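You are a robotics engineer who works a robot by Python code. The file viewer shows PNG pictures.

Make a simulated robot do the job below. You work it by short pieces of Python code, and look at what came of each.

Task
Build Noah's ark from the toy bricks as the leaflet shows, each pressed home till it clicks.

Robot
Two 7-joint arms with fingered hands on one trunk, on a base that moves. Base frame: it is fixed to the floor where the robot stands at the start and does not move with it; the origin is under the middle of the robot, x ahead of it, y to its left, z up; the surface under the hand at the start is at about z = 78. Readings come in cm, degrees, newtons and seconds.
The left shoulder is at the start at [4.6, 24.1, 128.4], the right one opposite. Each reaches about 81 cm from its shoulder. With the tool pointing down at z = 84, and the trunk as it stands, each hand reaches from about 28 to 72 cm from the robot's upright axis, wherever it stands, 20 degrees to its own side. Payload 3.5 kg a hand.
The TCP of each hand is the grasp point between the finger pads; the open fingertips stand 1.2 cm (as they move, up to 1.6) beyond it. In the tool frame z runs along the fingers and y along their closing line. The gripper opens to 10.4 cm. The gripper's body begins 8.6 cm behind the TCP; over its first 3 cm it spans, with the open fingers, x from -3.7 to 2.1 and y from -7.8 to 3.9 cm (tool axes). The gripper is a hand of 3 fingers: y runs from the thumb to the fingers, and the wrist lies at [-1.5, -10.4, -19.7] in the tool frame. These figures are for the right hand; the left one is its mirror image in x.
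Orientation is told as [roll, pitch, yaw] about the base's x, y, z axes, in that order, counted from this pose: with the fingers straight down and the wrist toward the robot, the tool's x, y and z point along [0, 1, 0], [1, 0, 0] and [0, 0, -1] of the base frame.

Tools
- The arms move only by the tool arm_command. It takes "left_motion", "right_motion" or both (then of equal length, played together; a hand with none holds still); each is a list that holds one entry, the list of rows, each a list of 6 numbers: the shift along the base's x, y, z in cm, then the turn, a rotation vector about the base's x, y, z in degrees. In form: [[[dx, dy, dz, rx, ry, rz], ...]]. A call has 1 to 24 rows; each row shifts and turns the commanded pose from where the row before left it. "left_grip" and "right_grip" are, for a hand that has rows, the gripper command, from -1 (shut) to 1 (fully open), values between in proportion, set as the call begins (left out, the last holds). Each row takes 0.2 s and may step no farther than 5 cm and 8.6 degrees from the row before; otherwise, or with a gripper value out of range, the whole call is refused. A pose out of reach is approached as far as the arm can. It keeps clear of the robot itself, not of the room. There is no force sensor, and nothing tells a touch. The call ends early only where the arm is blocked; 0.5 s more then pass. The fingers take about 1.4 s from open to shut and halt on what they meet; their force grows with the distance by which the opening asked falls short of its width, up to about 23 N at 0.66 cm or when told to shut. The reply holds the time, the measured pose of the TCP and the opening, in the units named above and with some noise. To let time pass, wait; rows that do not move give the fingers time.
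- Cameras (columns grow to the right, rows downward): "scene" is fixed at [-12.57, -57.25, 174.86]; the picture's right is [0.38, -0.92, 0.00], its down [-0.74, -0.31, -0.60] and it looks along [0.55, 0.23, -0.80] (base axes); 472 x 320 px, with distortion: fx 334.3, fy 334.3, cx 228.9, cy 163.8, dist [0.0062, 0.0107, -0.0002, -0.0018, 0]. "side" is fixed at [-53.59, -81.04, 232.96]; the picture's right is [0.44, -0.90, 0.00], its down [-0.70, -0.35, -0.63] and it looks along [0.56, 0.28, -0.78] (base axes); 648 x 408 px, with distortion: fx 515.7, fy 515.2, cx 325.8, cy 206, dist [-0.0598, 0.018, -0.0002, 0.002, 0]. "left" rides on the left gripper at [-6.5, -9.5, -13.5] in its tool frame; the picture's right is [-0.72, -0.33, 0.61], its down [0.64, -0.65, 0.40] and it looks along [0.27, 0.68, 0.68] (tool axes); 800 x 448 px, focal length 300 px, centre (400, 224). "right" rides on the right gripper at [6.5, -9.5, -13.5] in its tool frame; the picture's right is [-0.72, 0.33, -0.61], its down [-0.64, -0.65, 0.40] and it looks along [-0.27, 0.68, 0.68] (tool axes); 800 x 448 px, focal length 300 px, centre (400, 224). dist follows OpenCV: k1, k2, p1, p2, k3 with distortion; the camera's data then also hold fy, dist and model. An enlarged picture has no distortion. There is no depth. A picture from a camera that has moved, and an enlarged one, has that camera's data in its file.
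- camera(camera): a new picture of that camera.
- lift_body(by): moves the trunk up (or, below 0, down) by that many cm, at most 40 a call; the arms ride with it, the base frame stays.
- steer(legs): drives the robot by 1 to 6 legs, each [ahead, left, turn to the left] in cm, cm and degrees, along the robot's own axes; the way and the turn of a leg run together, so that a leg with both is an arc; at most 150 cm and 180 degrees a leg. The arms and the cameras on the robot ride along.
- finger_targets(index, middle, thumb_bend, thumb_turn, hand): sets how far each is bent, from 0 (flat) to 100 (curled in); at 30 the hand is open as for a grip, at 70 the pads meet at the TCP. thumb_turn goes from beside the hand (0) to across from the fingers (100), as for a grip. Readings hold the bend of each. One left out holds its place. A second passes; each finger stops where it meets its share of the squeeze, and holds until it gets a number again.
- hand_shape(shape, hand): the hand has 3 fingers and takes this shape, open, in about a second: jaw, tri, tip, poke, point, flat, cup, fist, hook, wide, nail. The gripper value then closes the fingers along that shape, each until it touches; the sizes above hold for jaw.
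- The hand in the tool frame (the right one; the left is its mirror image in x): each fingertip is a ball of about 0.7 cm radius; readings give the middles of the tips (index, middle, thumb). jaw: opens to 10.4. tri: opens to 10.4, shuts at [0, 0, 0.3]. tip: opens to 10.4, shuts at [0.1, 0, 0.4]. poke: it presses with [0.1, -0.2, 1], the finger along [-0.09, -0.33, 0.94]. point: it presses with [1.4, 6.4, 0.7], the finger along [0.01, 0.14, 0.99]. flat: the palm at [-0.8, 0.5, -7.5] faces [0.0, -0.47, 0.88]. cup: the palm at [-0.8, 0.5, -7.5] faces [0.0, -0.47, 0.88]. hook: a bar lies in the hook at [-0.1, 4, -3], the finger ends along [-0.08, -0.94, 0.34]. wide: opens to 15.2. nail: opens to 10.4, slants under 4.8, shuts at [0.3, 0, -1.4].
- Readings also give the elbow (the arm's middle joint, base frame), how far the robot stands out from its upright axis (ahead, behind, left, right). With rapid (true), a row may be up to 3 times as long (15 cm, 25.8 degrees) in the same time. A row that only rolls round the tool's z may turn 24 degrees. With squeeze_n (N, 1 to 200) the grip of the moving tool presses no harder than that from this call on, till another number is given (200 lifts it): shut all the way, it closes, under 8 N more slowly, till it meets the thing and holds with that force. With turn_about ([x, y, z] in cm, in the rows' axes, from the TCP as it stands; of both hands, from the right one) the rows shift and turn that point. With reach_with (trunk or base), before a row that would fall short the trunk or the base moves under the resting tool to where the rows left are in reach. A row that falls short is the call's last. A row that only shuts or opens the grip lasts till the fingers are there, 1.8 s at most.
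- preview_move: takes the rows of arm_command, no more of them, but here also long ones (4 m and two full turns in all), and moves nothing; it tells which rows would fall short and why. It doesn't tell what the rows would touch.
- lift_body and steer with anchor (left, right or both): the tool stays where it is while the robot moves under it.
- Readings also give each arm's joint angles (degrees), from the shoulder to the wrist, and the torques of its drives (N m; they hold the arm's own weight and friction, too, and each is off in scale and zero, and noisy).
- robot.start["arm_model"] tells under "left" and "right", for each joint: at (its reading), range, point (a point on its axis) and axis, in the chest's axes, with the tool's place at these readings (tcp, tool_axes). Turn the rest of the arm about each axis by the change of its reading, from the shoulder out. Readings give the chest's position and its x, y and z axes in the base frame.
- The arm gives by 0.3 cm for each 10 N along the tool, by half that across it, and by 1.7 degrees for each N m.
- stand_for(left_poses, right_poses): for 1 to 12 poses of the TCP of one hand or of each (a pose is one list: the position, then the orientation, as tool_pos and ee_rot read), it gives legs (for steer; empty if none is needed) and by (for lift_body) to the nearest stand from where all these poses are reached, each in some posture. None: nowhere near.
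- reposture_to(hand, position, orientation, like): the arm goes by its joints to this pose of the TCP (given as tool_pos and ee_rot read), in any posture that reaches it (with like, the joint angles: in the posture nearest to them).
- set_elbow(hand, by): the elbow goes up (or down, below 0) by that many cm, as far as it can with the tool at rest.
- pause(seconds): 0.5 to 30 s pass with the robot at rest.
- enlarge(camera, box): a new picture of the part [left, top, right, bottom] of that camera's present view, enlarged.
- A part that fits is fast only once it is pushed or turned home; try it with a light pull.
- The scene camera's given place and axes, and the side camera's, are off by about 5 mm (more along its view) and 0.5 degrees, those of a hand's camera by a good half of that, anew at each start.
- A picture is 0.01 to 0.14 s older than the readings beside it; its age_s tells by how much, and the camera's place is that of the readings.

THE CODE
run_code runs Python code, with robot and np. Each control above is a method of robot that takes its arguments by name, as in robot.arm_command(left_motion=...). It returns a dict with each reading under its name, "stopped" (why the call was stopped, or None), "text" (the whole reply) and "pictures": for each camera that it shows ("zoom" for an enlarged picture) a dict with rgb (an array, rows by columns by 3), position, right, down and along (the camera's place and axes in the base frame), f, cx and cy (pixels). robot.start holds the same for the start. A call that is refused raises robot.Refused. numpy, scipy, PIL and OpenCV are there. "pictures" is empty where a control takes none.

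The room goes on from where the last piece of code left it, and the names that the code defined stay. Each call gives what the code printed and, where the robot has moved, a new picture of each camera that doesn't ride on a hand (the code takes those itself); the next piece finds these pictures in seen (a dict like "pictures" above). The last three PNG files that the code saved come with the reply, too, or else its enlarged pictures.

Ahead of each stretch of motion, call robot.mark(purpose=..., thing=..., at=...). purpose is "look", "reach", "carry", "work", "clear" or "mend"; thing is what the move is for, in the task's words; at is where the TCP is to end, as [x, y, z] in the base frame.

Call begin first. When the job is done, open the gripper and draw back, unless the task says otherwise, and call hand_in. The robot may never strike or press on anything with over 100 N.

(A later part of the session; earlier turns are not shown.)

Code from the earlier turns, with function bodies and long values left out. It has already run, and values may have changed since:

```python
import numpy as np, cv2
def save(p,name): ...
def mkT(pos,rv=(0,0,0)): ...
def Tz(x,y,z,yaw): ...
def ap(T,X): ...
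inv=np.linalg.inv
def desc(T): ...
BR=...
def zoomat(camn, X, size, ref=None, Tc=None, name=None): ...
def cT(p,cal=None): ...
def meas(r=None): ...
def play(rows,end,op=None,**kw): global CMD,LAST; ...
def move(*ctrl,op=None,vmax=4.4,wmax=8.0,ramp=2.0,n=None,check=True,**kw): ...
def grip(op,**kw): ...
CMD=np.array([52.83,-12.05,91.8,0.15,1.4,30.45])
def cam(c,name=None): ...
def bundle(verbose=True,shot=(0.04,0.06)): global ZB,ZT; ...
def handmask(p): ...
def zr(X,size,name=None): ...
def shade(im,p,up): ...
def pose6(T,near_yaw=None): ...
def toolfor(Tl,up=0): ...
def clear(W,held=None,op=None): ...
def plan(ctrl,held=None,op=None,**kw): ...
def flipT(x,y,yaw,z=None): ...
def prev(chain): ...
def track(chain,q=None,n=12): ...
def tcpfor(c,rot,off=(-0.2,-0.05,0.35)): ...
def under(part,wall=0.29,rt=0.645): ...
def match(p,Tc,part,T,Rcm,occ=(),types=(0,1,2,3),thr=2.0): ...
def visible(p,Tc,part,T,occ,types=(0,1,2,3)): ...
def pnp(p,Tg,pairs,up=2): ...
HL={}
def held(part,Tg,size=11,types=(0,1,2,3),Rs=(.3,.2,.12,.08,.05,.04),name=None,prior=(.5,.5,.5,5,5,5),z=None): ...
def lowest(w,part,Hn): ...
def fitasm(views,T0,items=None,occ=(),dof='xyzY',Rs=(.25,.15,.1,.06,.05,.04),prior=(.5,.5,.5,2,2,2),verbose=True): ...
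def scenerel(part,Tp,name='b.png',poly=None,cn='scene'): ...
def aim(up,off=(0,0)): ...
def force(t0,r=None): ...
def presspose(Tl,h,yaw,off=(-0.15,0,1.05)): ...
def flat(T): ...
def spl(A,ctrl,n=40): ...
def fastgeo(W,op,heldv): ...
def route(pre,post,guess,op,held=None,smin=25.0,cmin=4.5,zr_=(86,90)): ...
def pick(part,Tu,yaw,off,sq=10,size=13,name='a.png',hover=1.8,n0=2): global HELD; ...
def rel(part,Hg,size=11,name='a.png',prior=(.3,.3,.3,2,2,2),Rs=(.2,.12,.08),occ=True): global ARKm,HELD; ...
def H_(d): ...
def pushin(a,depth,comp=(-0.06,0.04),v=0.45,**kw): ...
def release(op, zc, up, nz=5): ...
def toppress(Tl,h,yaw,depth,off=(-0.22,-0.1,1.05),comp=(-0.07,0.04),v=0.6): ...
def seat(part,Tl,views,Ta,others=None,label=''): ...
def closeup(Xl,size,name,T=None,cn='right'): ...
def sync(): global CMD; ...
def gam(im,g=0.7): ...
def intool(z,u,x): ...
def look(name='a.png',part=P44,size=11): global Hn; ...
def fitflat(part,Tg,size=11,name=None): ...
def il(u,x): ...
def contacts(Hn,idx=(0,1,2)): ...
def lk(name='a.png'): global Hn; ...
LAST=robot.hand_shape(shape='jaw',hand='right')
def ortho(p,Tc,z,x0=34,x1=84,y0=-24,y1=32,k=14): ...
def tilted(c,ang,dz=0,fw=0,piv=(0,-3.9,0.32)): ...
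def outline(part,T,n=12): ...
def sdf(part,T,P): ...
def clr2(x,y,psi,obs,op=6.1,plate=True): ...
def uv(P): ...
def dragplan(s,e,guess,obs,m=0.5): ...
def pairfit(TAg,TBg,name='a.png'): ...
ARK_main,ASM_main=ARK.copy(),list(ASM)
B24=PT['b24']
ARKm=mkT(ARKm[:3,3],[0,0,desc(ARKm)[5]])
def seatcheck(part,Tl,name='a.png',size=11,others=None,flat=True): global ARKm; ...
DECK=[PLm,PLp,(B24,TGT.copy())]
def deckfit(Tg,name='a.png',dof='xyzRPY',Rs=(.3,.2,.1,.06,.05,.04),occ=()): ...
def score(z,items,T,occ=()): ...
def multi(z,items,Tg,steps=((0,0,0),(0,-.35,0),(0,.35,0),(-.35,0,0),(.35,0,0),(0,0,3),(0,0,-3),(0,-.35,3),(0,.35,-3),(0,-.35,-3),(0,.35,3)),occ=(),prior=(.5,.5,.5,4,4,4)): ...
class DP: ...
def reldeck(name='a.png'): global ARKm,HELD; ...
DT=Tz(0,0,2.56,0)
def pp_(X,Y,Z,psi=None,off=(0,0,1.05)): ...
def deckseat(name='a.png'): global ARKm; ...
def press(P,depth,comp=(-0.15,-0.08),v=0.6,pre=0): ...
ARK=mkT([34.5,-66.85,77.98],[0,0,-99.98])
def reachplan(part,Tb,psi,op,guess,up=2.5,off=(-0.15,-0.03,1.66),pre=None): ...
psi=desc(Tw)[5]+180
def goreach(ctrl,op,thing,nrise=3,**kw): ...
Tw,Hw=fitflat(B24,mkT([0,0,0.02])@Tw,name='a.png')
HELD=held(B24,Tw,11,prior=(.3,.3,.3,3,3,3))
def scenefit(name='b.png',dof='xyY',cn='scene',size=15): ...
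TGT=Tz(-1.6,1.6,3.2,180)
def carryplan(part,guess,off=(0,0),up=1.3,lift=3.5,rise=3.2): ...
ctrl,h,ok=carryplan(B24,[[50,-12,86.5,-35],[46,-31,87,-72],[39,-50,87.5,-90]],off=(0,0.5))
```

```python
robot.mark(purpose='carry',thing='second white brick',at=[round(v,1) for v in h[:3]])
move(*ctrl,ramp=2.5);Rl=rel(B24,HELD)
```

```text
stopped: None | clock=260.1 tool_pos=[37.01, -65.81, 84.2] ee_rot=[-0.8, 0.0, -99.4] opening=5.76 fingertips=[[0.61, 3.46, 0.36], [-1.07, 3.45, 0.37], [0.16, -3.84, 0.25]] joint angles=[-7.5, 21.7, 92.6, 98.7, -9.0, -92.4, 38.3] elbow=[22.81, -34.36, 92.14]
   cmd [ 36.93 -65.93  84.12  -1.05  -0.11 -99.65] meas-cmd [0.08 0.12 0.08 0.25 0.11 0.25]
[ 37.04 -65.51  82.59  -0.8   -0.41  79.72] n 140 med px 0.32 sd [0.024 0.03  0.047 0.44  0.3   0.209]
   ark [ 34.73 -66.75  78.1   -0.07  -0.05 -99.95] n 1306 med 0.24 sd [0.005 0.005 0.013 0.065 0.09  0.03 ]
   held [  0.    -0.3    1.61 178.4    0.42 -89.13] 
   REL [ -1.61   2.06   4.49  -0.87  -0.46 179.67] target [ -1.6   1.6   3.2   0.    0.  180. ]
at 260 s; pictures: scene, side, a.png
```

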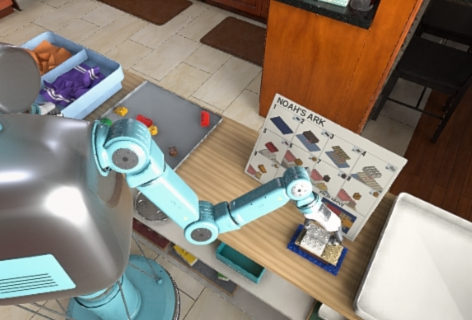

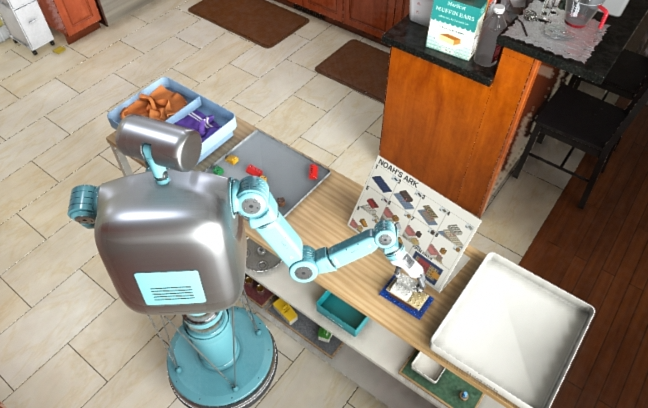

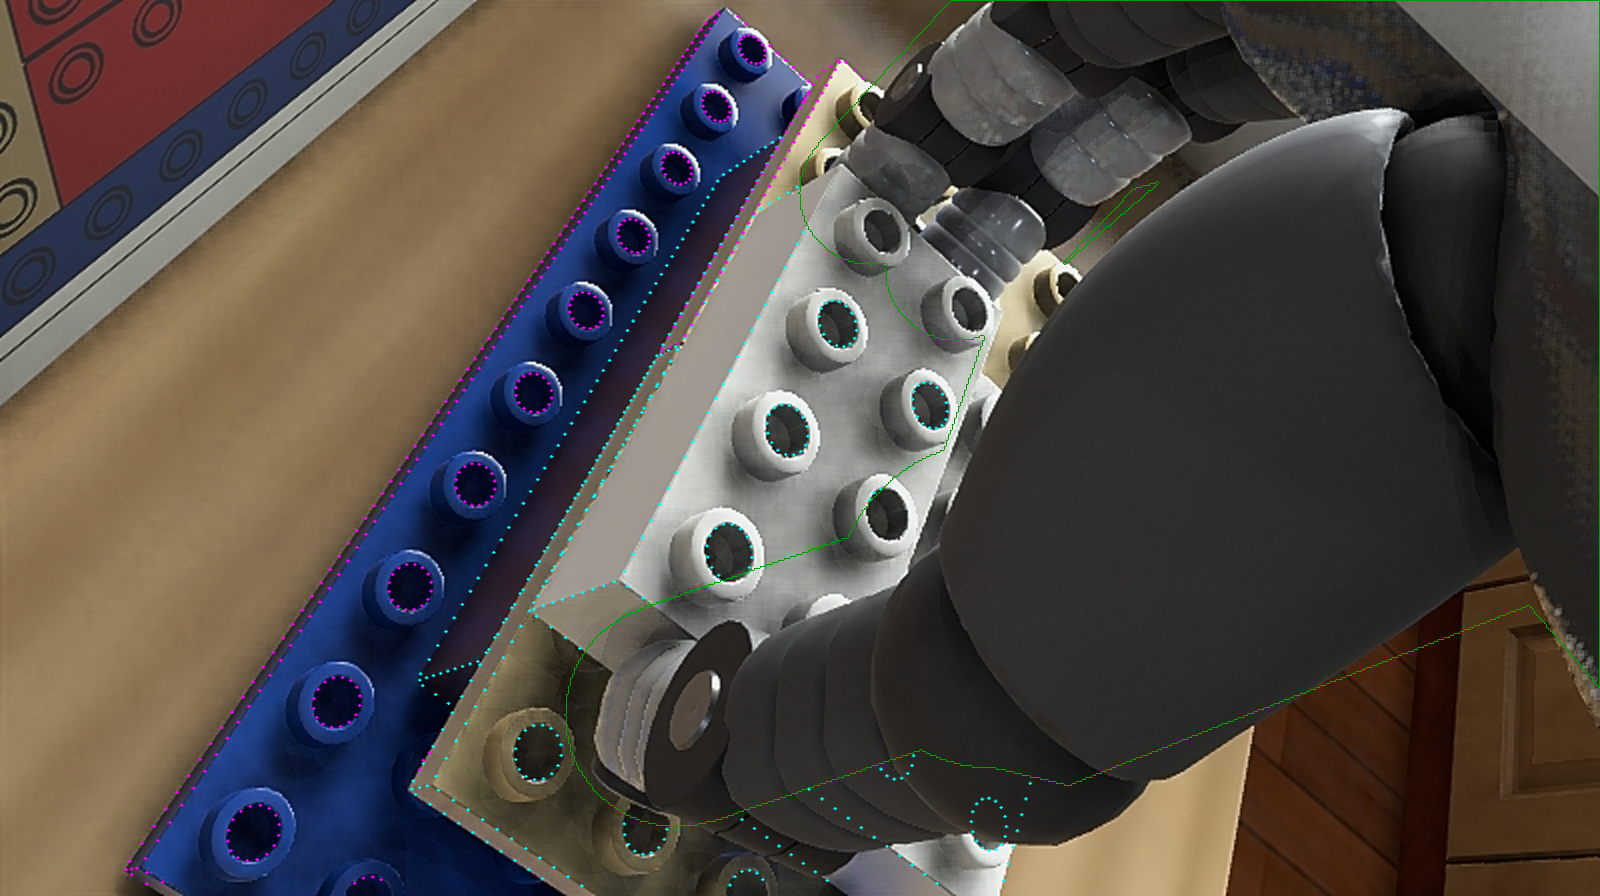

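```python
a=aim(0.55,(0,0.03));move(a,vmax=0.45,ramp=1);t0=LAST['right_joint torques'];Rl=rel(B24,HELD)
```

```text
stopped: None | clock=261.0 tool_pos=[36.49, -65.82, 83.22] ee_rot=[-1.5, -0.6, -99.4] opening=5.76 fingertips=[[0.61, 3.46, 0.36], [-1.07, 3.45, 0.37], [0.16, -3.84, 0.25]] joint angles=[-7.7, 20.6, 92.1, 98.4, -9.7, -91.1, 38.5] elbow=[22.82, -33.77, 92.19]
   cmd [ 36.54 -65.87  83.38  -1.93  -0.55 -99.32] meas-cmd [-0.05  0.05 -0.16  0.43 -0.05 -0.08]
[ 36.46 -65.55  81.59   0.44   0.27  79.64] n 141 med px 0.27 sd [0.026 0.034 0.055 0.429 0.255 0.173]
   ark [  34.63  -66.79   77.89   -0.03   -0.06 -100.1 ] n 1316 med 0.25 sd [0.004 0.005 0.012 0.06  0.089 0.03 ]
   held [ -0.03  -0.28   1.63 178.95   0.35 -89.05] 
   REL [ -1.54   1.58   3.7    0.42   0.21 179.74] target [ -1.6   1.6   3.2   0.    0.  180. ]
at 261 s; pictures: scene, side, a.png
```

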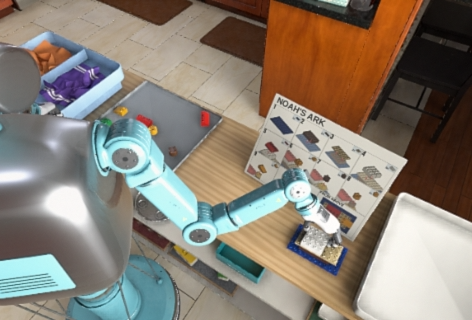

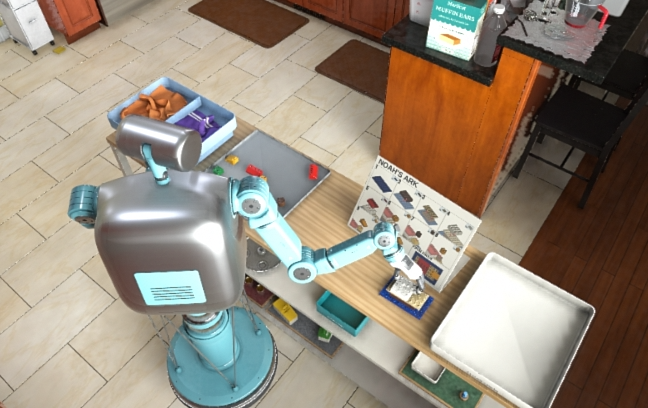

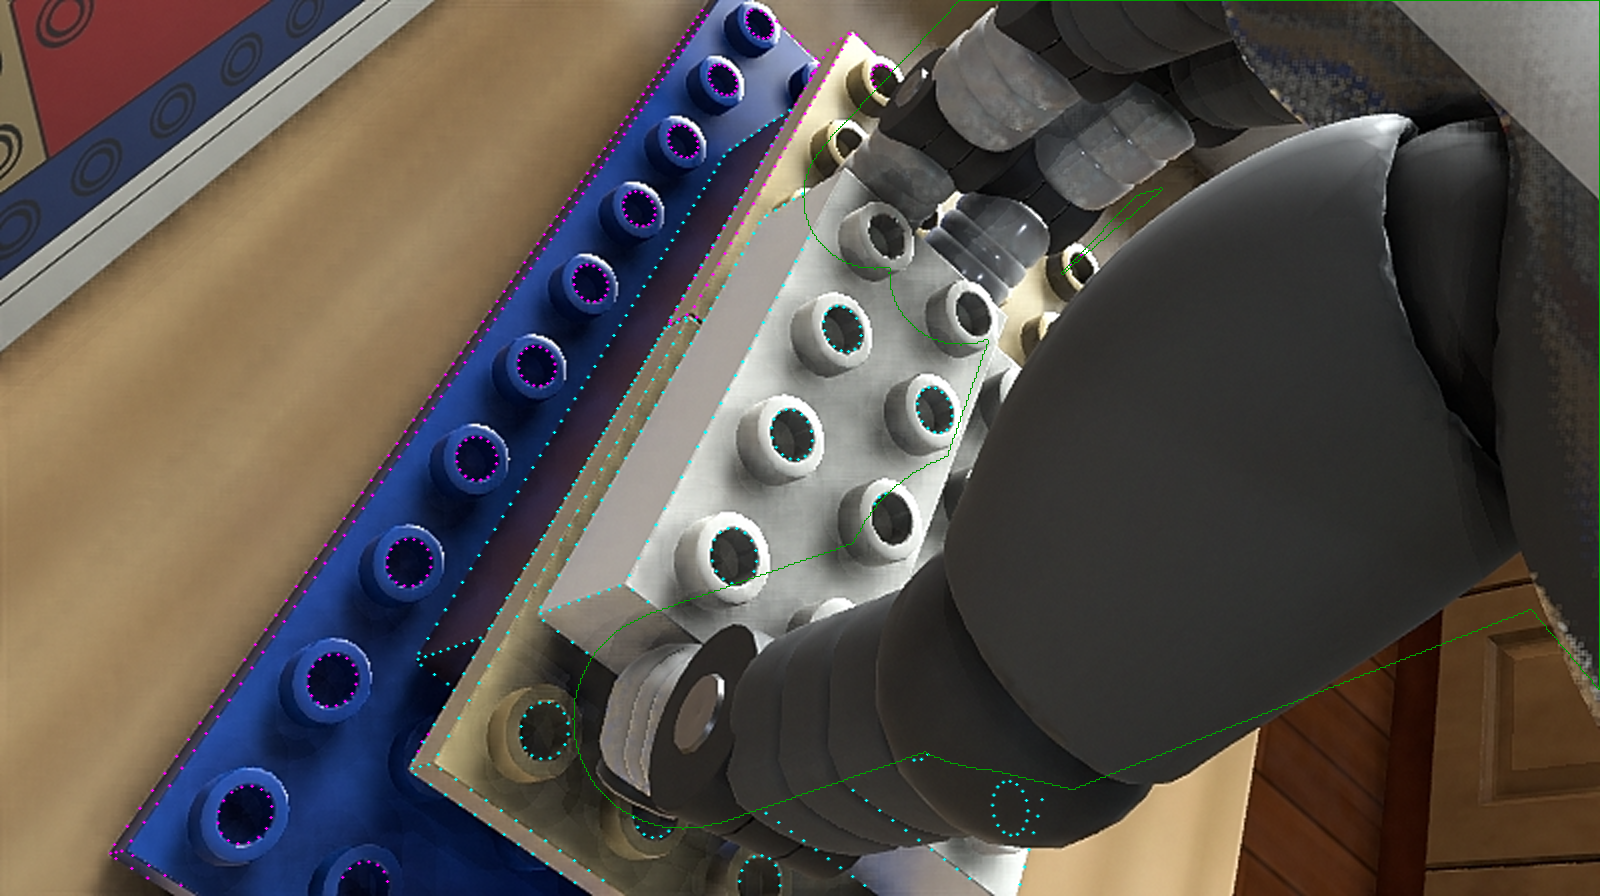

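```python
a=aim(0.44,(-0.02,0.0));a[3:]=CMD[3:]+[0,0,0.2];A0=a.copy();pushin(a,0.6,comp=(-0.05,0.08));Rl=rel(B24,HELD)
```

```text
stopped: None | clock=262.1 tool_pos=[36.64, -65.83, 83.16] ee_rot=[-1.4, -0.8, -99.5] opening=5.79 fingertips=[[0.61, 3.46, 0.36], [-1.07, 3.45, 0.37], [-0.03, -3.99, 0.31]] joint angles=[-7.5, 20.5, 92.0, 98.1, -9.9, -90.5, 38.7] elbow=[22.47, -33.93, 92.25]
   cmd [ 36.53 -65.75  82.72  -1.93  -0.55 -99.12] meas-cmd [ 0.11 -0.08  0.44  0.53 -0.25 -0.38]
   force (array([-0.2,  0.5, -7. ]), -7.3)
[ 36.6  -65.53  81.69   0.17  -0.4   79.7 ] n 138 med px 0.22 sd [0.024 0.034 0.047 0.404 0.234 0.184]
   ark [  34.75  -66.79   78.01   -0.     -0.16 -100.14] n 1285 med 0.26 sd [0.005 0.006 0.012 0.068 0.093 0.031]
   held [ -0.05  -0.31   1.46 178.78   1.22 -89.23] 
   REL [ -1.56   1.6    3.68   0.17  -0.57 179.83] target [ -1.6   1.6   3.2   0.    0.  180. ]
at 262 s; pictures: scene, side, a.png
```

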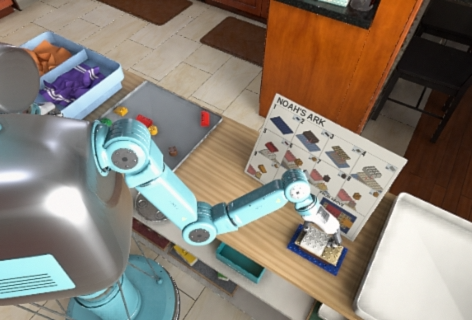

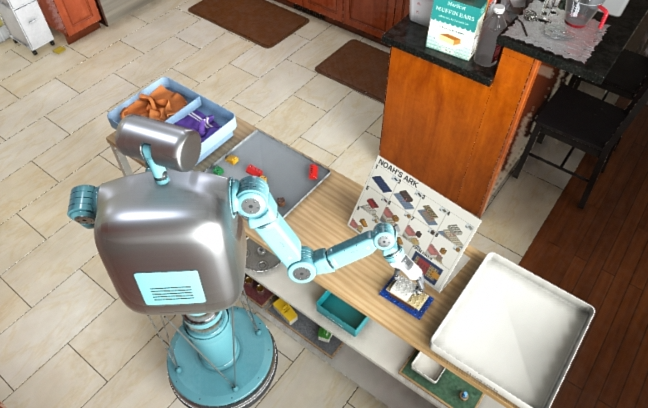

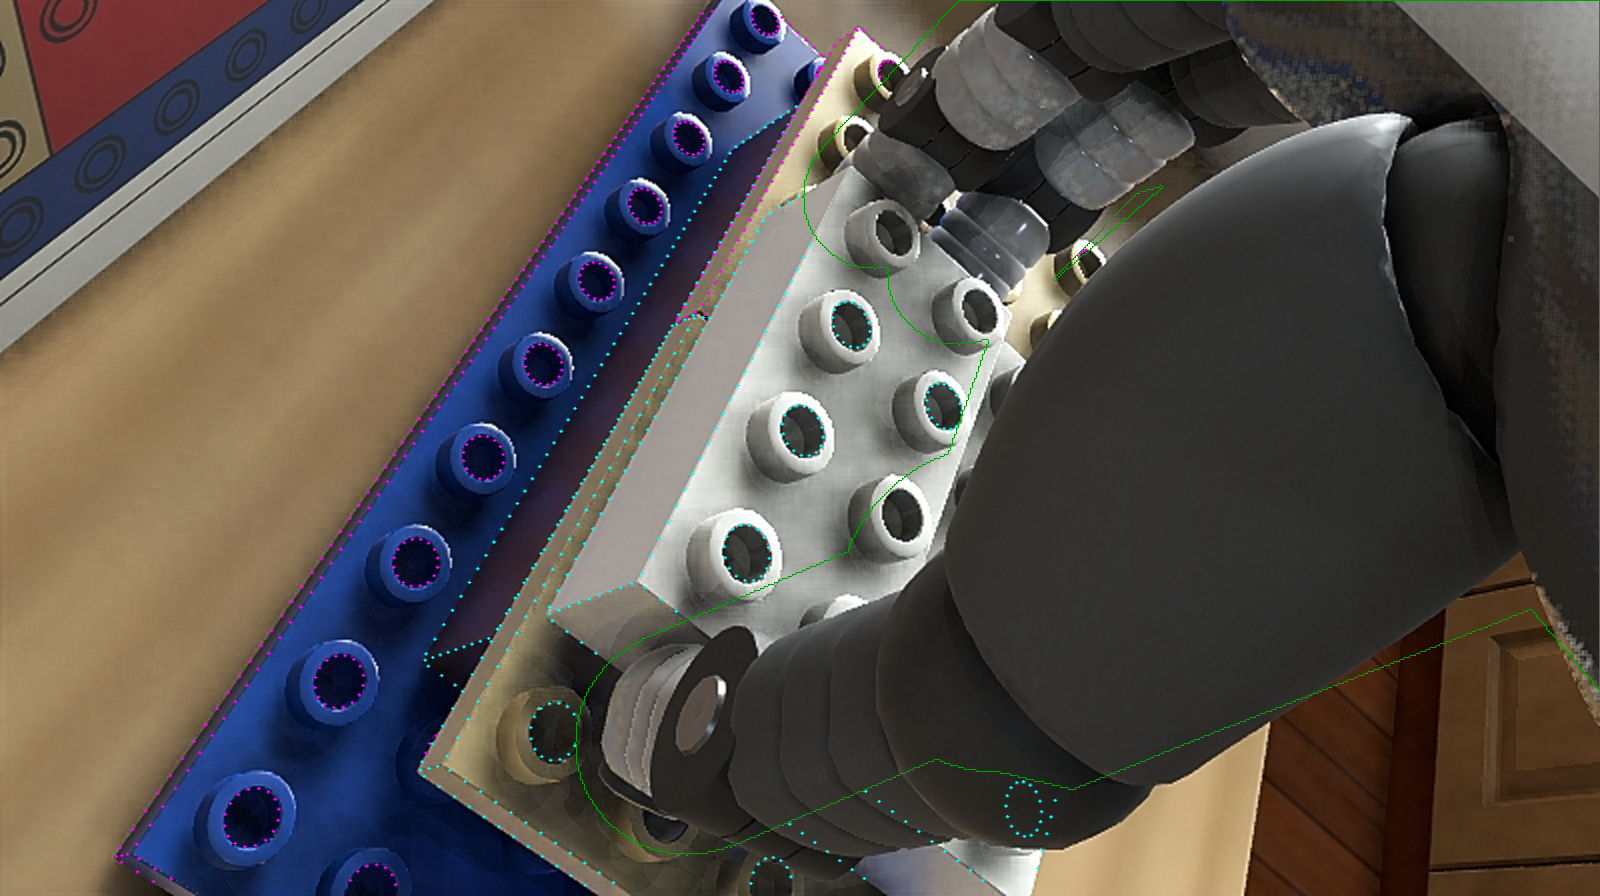

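```python
def slide(dx,dy,dz,n=2):
    global A0
    d=ARKm[:3,:3]@np.array([dx,dy,0]);A0=A0+np.r_[d[:2],0,0,0,0];move(CMD+[0,0,dz,0,0,0],CMD+np.r_[d[:2],dz,0,0,0],n=n,ramp=.5,check=False);print(force(t0))
slide(-0.2,0.02,0.2,3);Rl=rel(B24,HELD)
```

```text
stopped: None | clock=263.0 tool_pos=[36.59, -65.63, 83.21] ee_rot=[-1.4, -0.7, -99.5] opening=5.8 fingertips=[[0.61, 3.46, 0.36], [-1.07, 3.45, 0.37], [-0.03, -3.99, 0.31]] joint angles=[-7.4, 20.3, 91.9, 98.5, -10.0, -90.8, 38.7] elbow=[22.52, -34.01, 91.79]
   cmd [ 36.59 -65.55  82.92  -1.93  -0.55 -99.12] meas-cmd [ 0.   -0.08  0.29  0.53 -0.15 -0.38]
(array([ 0.4,  2.1, -2. ]), -3.0)
[ 36.56 -65.34  81.69   0.43  -0.29  79.58] n 141 med px 0.25 sd [0.024 0.031 0.048 0.397 0.243 0.179]
   ark [  34.67  -66.68   78.08    0.04   -0.08 -100.21] n 1285 med 0.26 sd [0.005 0.006 0.012 0.069 0.092 0.031]
   held [ -0.04  -0.3    1.52 179.04   1.01 -89.11] 
   REL [ -1.65   1.62   3.61   0.47  -0.36 179.8 ] target [ -1.6   1.6   3.2   0.    0.  180. ]
at 263 s; pictures: scene, side, a.png
```

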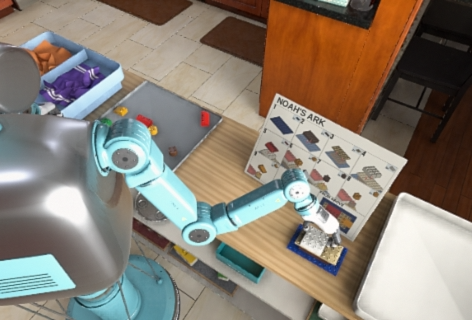

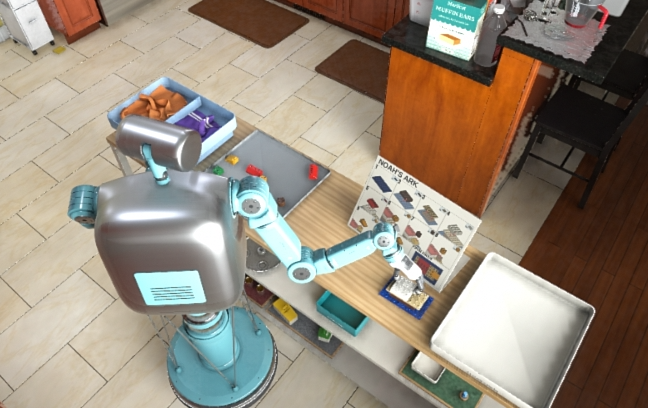

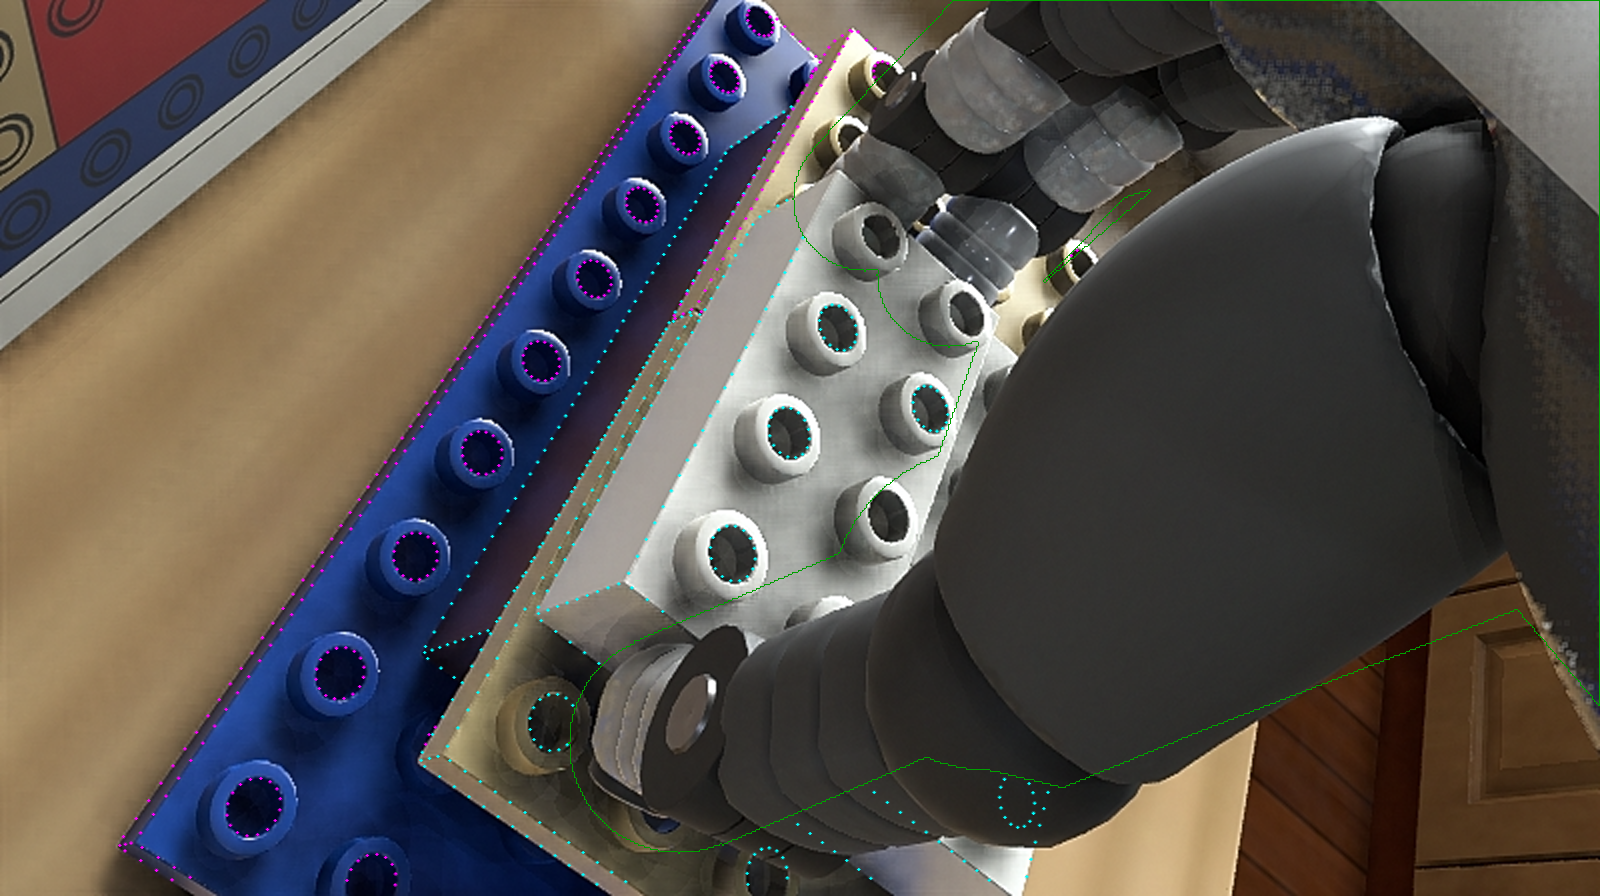

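```python
import inspect
print(meas(),CMD, force(t0))
Rl=rel(B24,HELD,name='a.png')
save(cv2.resize(HL['z']['rgb'],None,fx=2,fy=2,interpolation=cv2.INTER_CUBIC),'b.png')
```

```text
[ 36.59 -65.63  83.21  -1.4   -0.7  -99.5 ] [ 36.58684884 -65.55238799  82.9223905   -1.93300451  -0.55357495 -99.12029239] (array([ 0.4,  2.1, -2. ]), -3.0)
[ 36.56 -65.33  81.7    0.5   -0.39  79.56] n 142 med px 0.23 sd [0.023 0.031 0.047 0.402 0.236 0.18 ]
   ark [  34.67  -66.68   78.08    0.07   -0.07 -100.22] n 1276 med 0.24 sd [0.005 0.006 0.012 0.068 0.092 0.031]
   held [ -0.04  -0.31   1.51 179.11   1.11 -89.09] 
   REL [ -1.66   1.63   3.62   0.57  -0.45 179.78] target [ -1.6   1.6   3.2   0.    0.  180. ]
at 263 s; pictures: a.png, b.png
```

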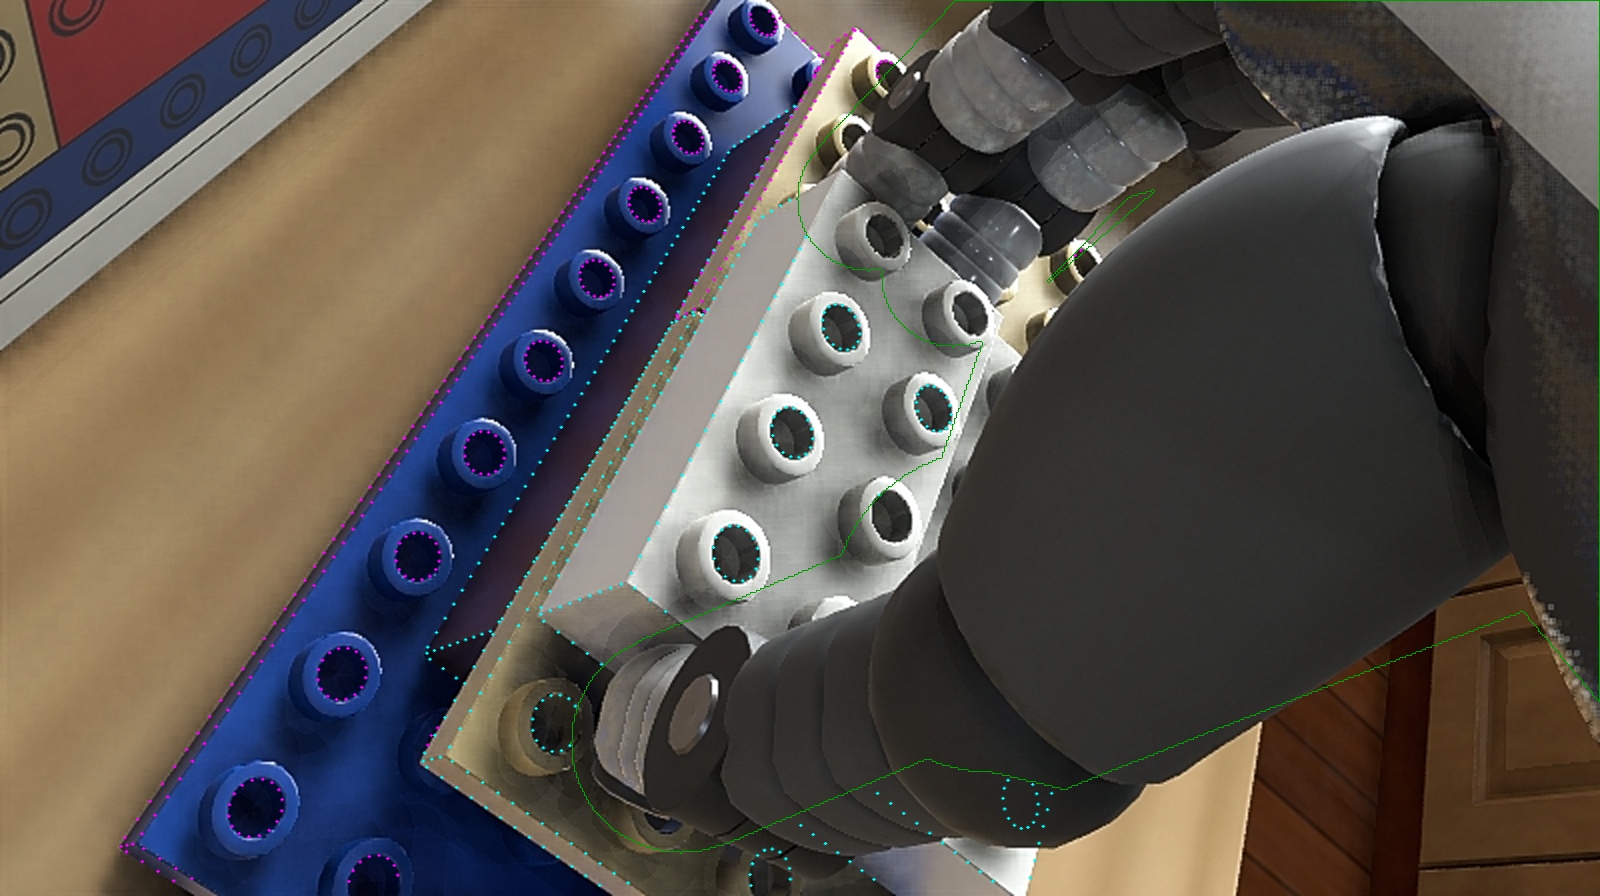

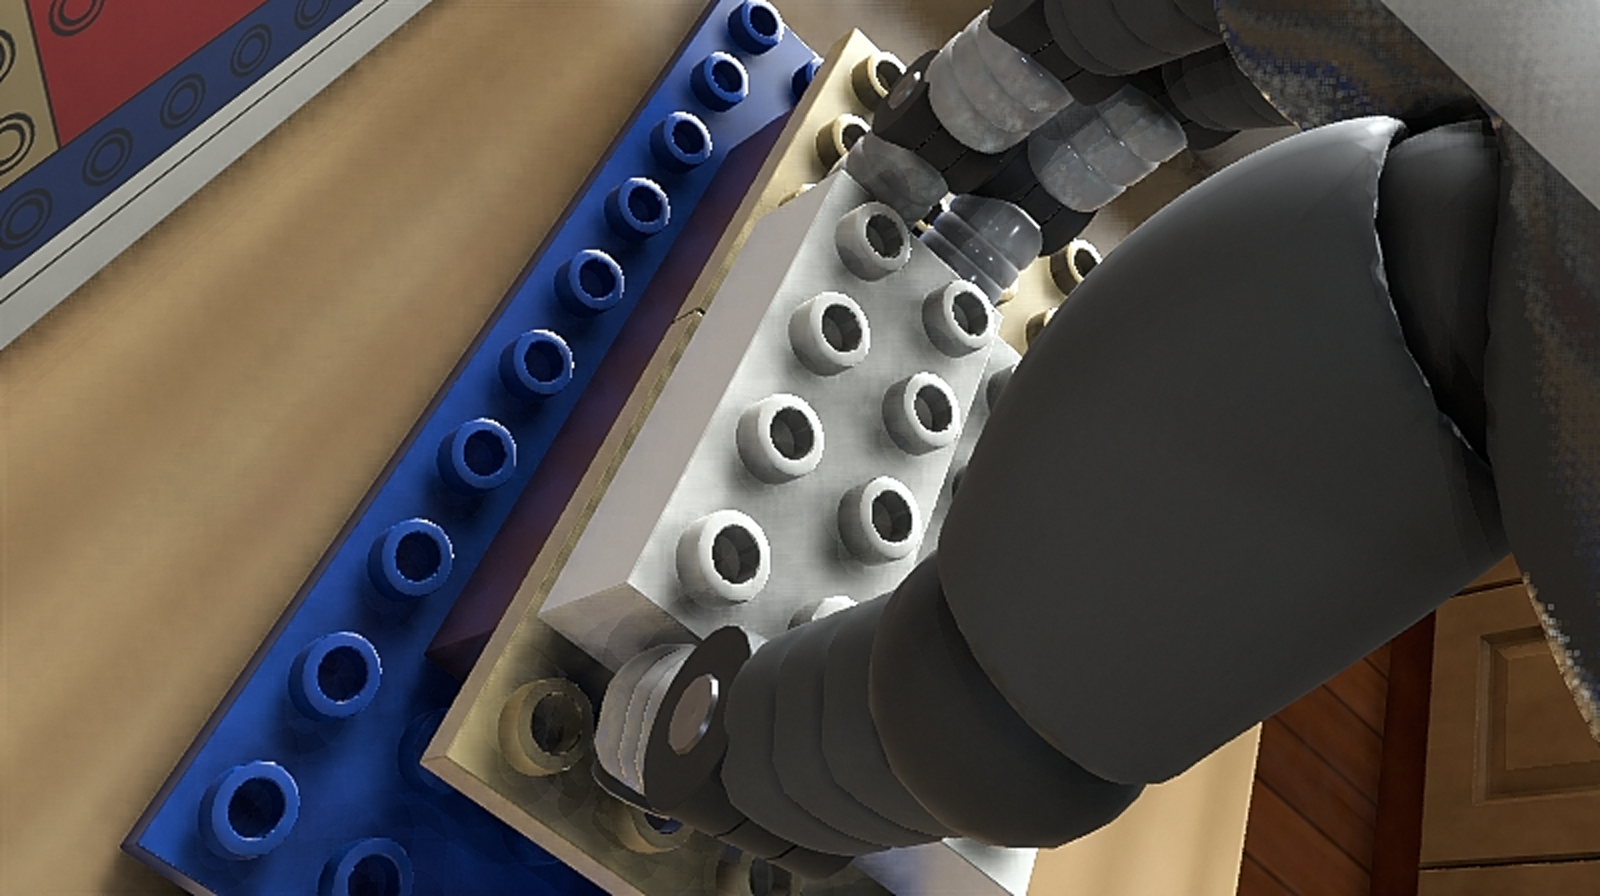

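```python
ARK=Tz(34.67,-66.68,77.98,-100.2)
print(desc(ARK))
robot.mark(purpose='work',thing='second white brick',at=[36.6,-65.6,82.9])
move(CMD+[0,0.02,-0.45,0,0,0],n=2,ramp=.5,check=False);print(force(t0))
Rl=rel(B24,HELD,name='a.png')
```

```text
[  34.67  -66.68   77.98    0.      0.   -100.2 ]
stopped: None | clock=263.8 tool_pos=[36.45, -65.63, 83.03] ee_rot=[-1.3, -1.0, -99.5] opening=5.79 fingertips=[[0.61, 3.46, 0.36], [-1.07, 3.45, 0.37], [-0.03, -3.99, 0.31]] joint angles=[-7.3, 20.1, 91.8, 98.4, -10.2, -90.3, 38.8] elbow=[22.64, -33.92, 91.9]
   cmd [ 36.59 -65.53  82.47  -1.93  -0.55 -99.12] meas-cmd [-0.14 -0.1   0.56  0.63 -0.45 -0.38]
(array([ 1.6,  0.7, -9.3]), -9.1)
[ 36.43 -65.34  81.6    0.24  -0.32  79.55] n 139 med px 0.25 sd [0.024 0.032 0.05  0.385 0.24  0.174]
   ark [  34.53  -66.69   78.01    0.03   -0.12 -100.23] n 1276 med 0.23 sd [0.005 0.006 0.012 0.067 0.09  0.031]
   held [ -0.03  -0.31   1.43 178.96   1.34 -89.08] 
   REL [ -1.66   1.63   3.59   0.28  -0.43 179.78] target [ -1.6   1.6   3.2   0.    0.  180. ]
at 264 s; pictures: scene, side, a.png
```

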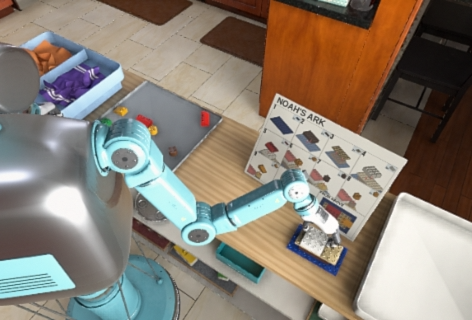

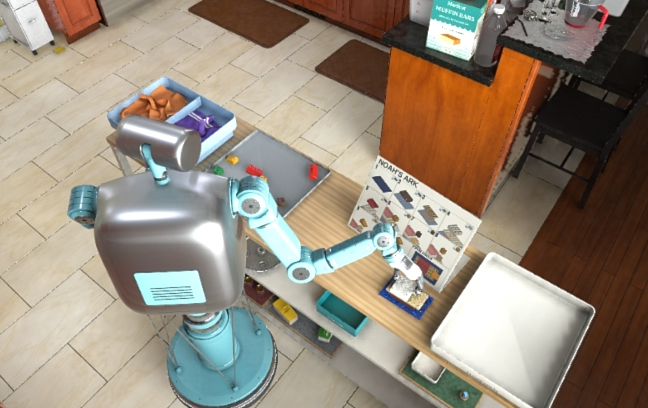

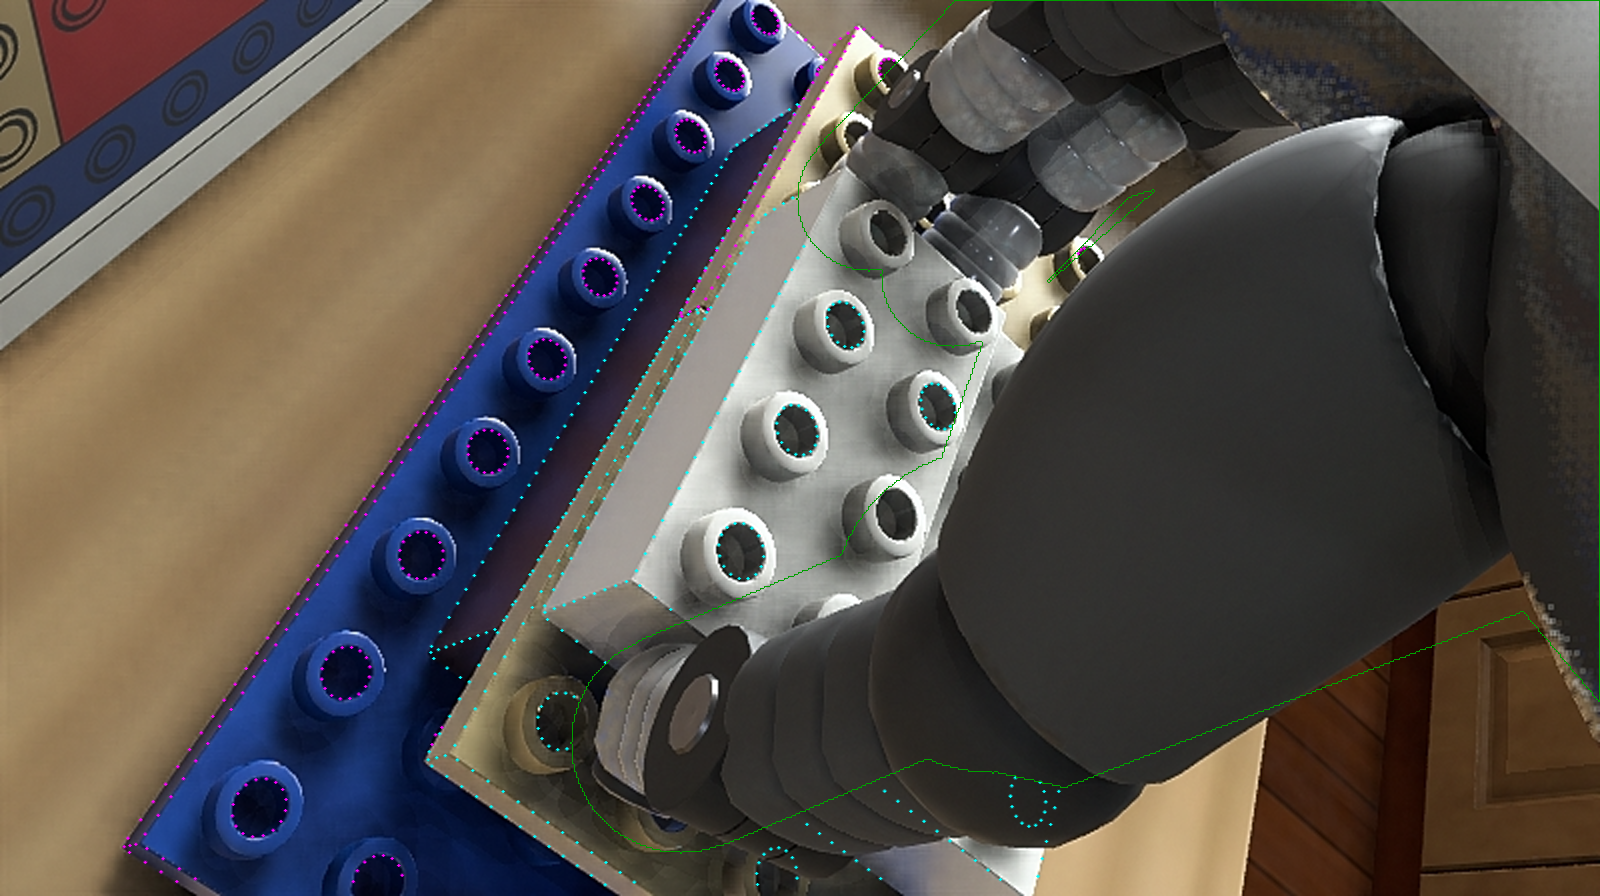

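```python
P=pp_(-1.6,1.6,5.12,psi=-99.5,off=(-0.2,0,1.05));print(P)
robot.mark(purpose='work',thing='second white brick',at=[round(v,1) for v in P[:3]])
release(7.6,83.05,[P+[0,0,1.3,0,0,0]],nz=2)
grip(0,squeeze_n=200)
t0=LAST['right_joint torques']
g=seatcheck(B24,TGT,'a.png')
```

```text
[ 36.72530568 -65.42163213  84.555        0.           0.         -99.5       ]
stopped: None | clock=264.5 tool_pos=[36.69, -65.63, 83.04] ee_rot=[-1.5, -0.7, -99.4] opening=5.85 fingertips=[[0.53, 3.47, 0.39], [-1.07, 3.45, 0.37], [0.1, -3.86, 0.25]] joint angles=[-7.3, 20.3, 91.9, 98.6, -10.0, -90.9, 38.6] elbow=[22.61, -33.74, 92.04]
   cmd [ 36.62 -65.6   83.05  -1.93  -0.55 -99.12] meas-cmd [ 0.07 -0.03 -0.01  0.43 -0.15 -0.28]
stopped: None | clock=266.9 tool_pos=[36.76, -65.33, 85.91] ee_rot=[0.4, -0.4, -99.5] opening=7.68 fingertips=[[0.61, 4.52, 0.44], [-1.12, 4.49, 0.42], [0.0, -4.6, 0.29]] joint angles=[-7.4, 21.9, 93.9, 102.0, -8.4, -95.1, 37.1] elbow=[23.03, -34.59, 92.28]
   cmd [ 36.73 -65.42  85.86   0.     0.   -99.5 ] meas-cmd [ 0.03  0.09  0.05  0.4  -0.4   0.  ]
stopped: None | clock=270.2 tool_pos=[36.75, -65.33, 85.86] ee_rot=[0.4, -0.3, -99.5] opening=0.02 fingertips=[[0.72, 0.34, 0.42], [-1.14, 0.23, 0.24], [-0.12, -0.43, 0.34]] joint angles=[-7.4, 21.9, 93.9, 102.0, -8.4, -95.1, 37.1] elbow=[23.03, -34.59, 92.28]
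   cmd [ 36.73 -65.42  85.86   0.     0.   -99.5 ] meas-cmd [ 0.02  0.09  0.    0.4  -0.3   0.  ]
   ark [  34.66  -66.59   78.06    0.13   -0.28 -100.42] n 1413 med 0.28 sd [0.004 0.005 0.011 0.063 0.086 0.03 ]
   seat  [  -1.6     1.6     3.5     0.27   -0.18 -180.  ] gap min/max [0.291 0.314]
   in tool [  -0.27   -0.02    4.6  -179.72    0.01  -89.08]
at 270 s; pictures: scene, side, a.png
```

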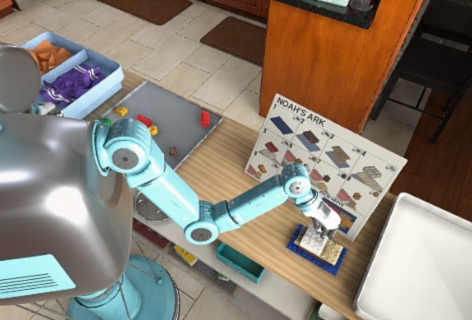

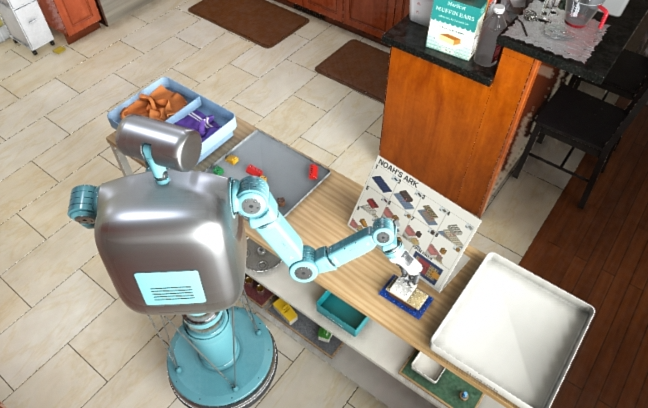

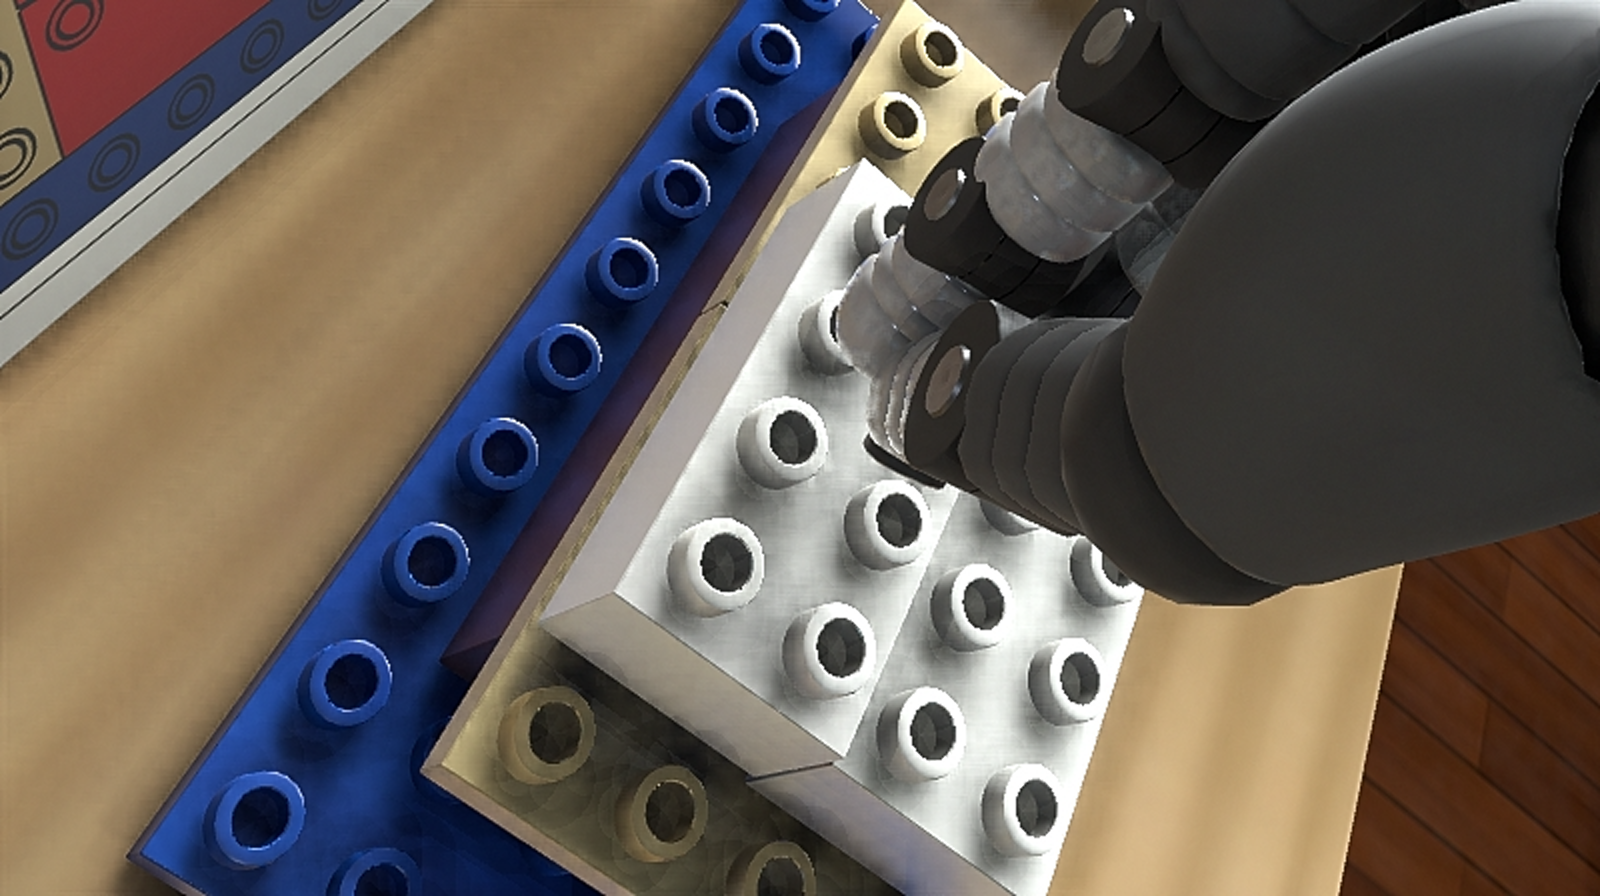

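```python
press(P,2.25,comp=(-0.06,0.0))
g=seatcheck(B24,TGT,'a.png')
```

```text
stopped: None | clock=272.6 tool_pos=[36.87, -65.51, 84.33] ee_rot=[0.5, -1.1, -99.2] opening=0.02 fingertips=[[0.65, -0.13, 0.35], [-1.18, 0.02, 0.15], [-0.17, -0.3, 0.08]] joint angles=[-7.6, 20.3, 92.6, 100.2, -8.7, -91.2, 38.7] elbow=[22.43, -33.74, 92.25]
   cmd [ 36.75 -65.29  82.3    0.     0.   -99.5 ] meas-cmd [ 0.12 -0.22  2.02  0.5  -1.1   0.3 ]
   force (array([  0.1,  -3. , -32. ]), -30.5)
   ark [  34.76  -66.67   78.     -0.     -0.04 -100.4 ] n 1460 med 0.24 sd [0.004 0.005 0.011 0.057 0.077 0.029]
   seat  [ -1.6    1.6    3.2    0.1   -0.09 180.  ] gap min/max [-0.005  0.005]
   in tool [  -0.29   -0.14    3.13 -179.48    1.05  -88.79]
at 273 s; pictures: scene, side, a.png
```

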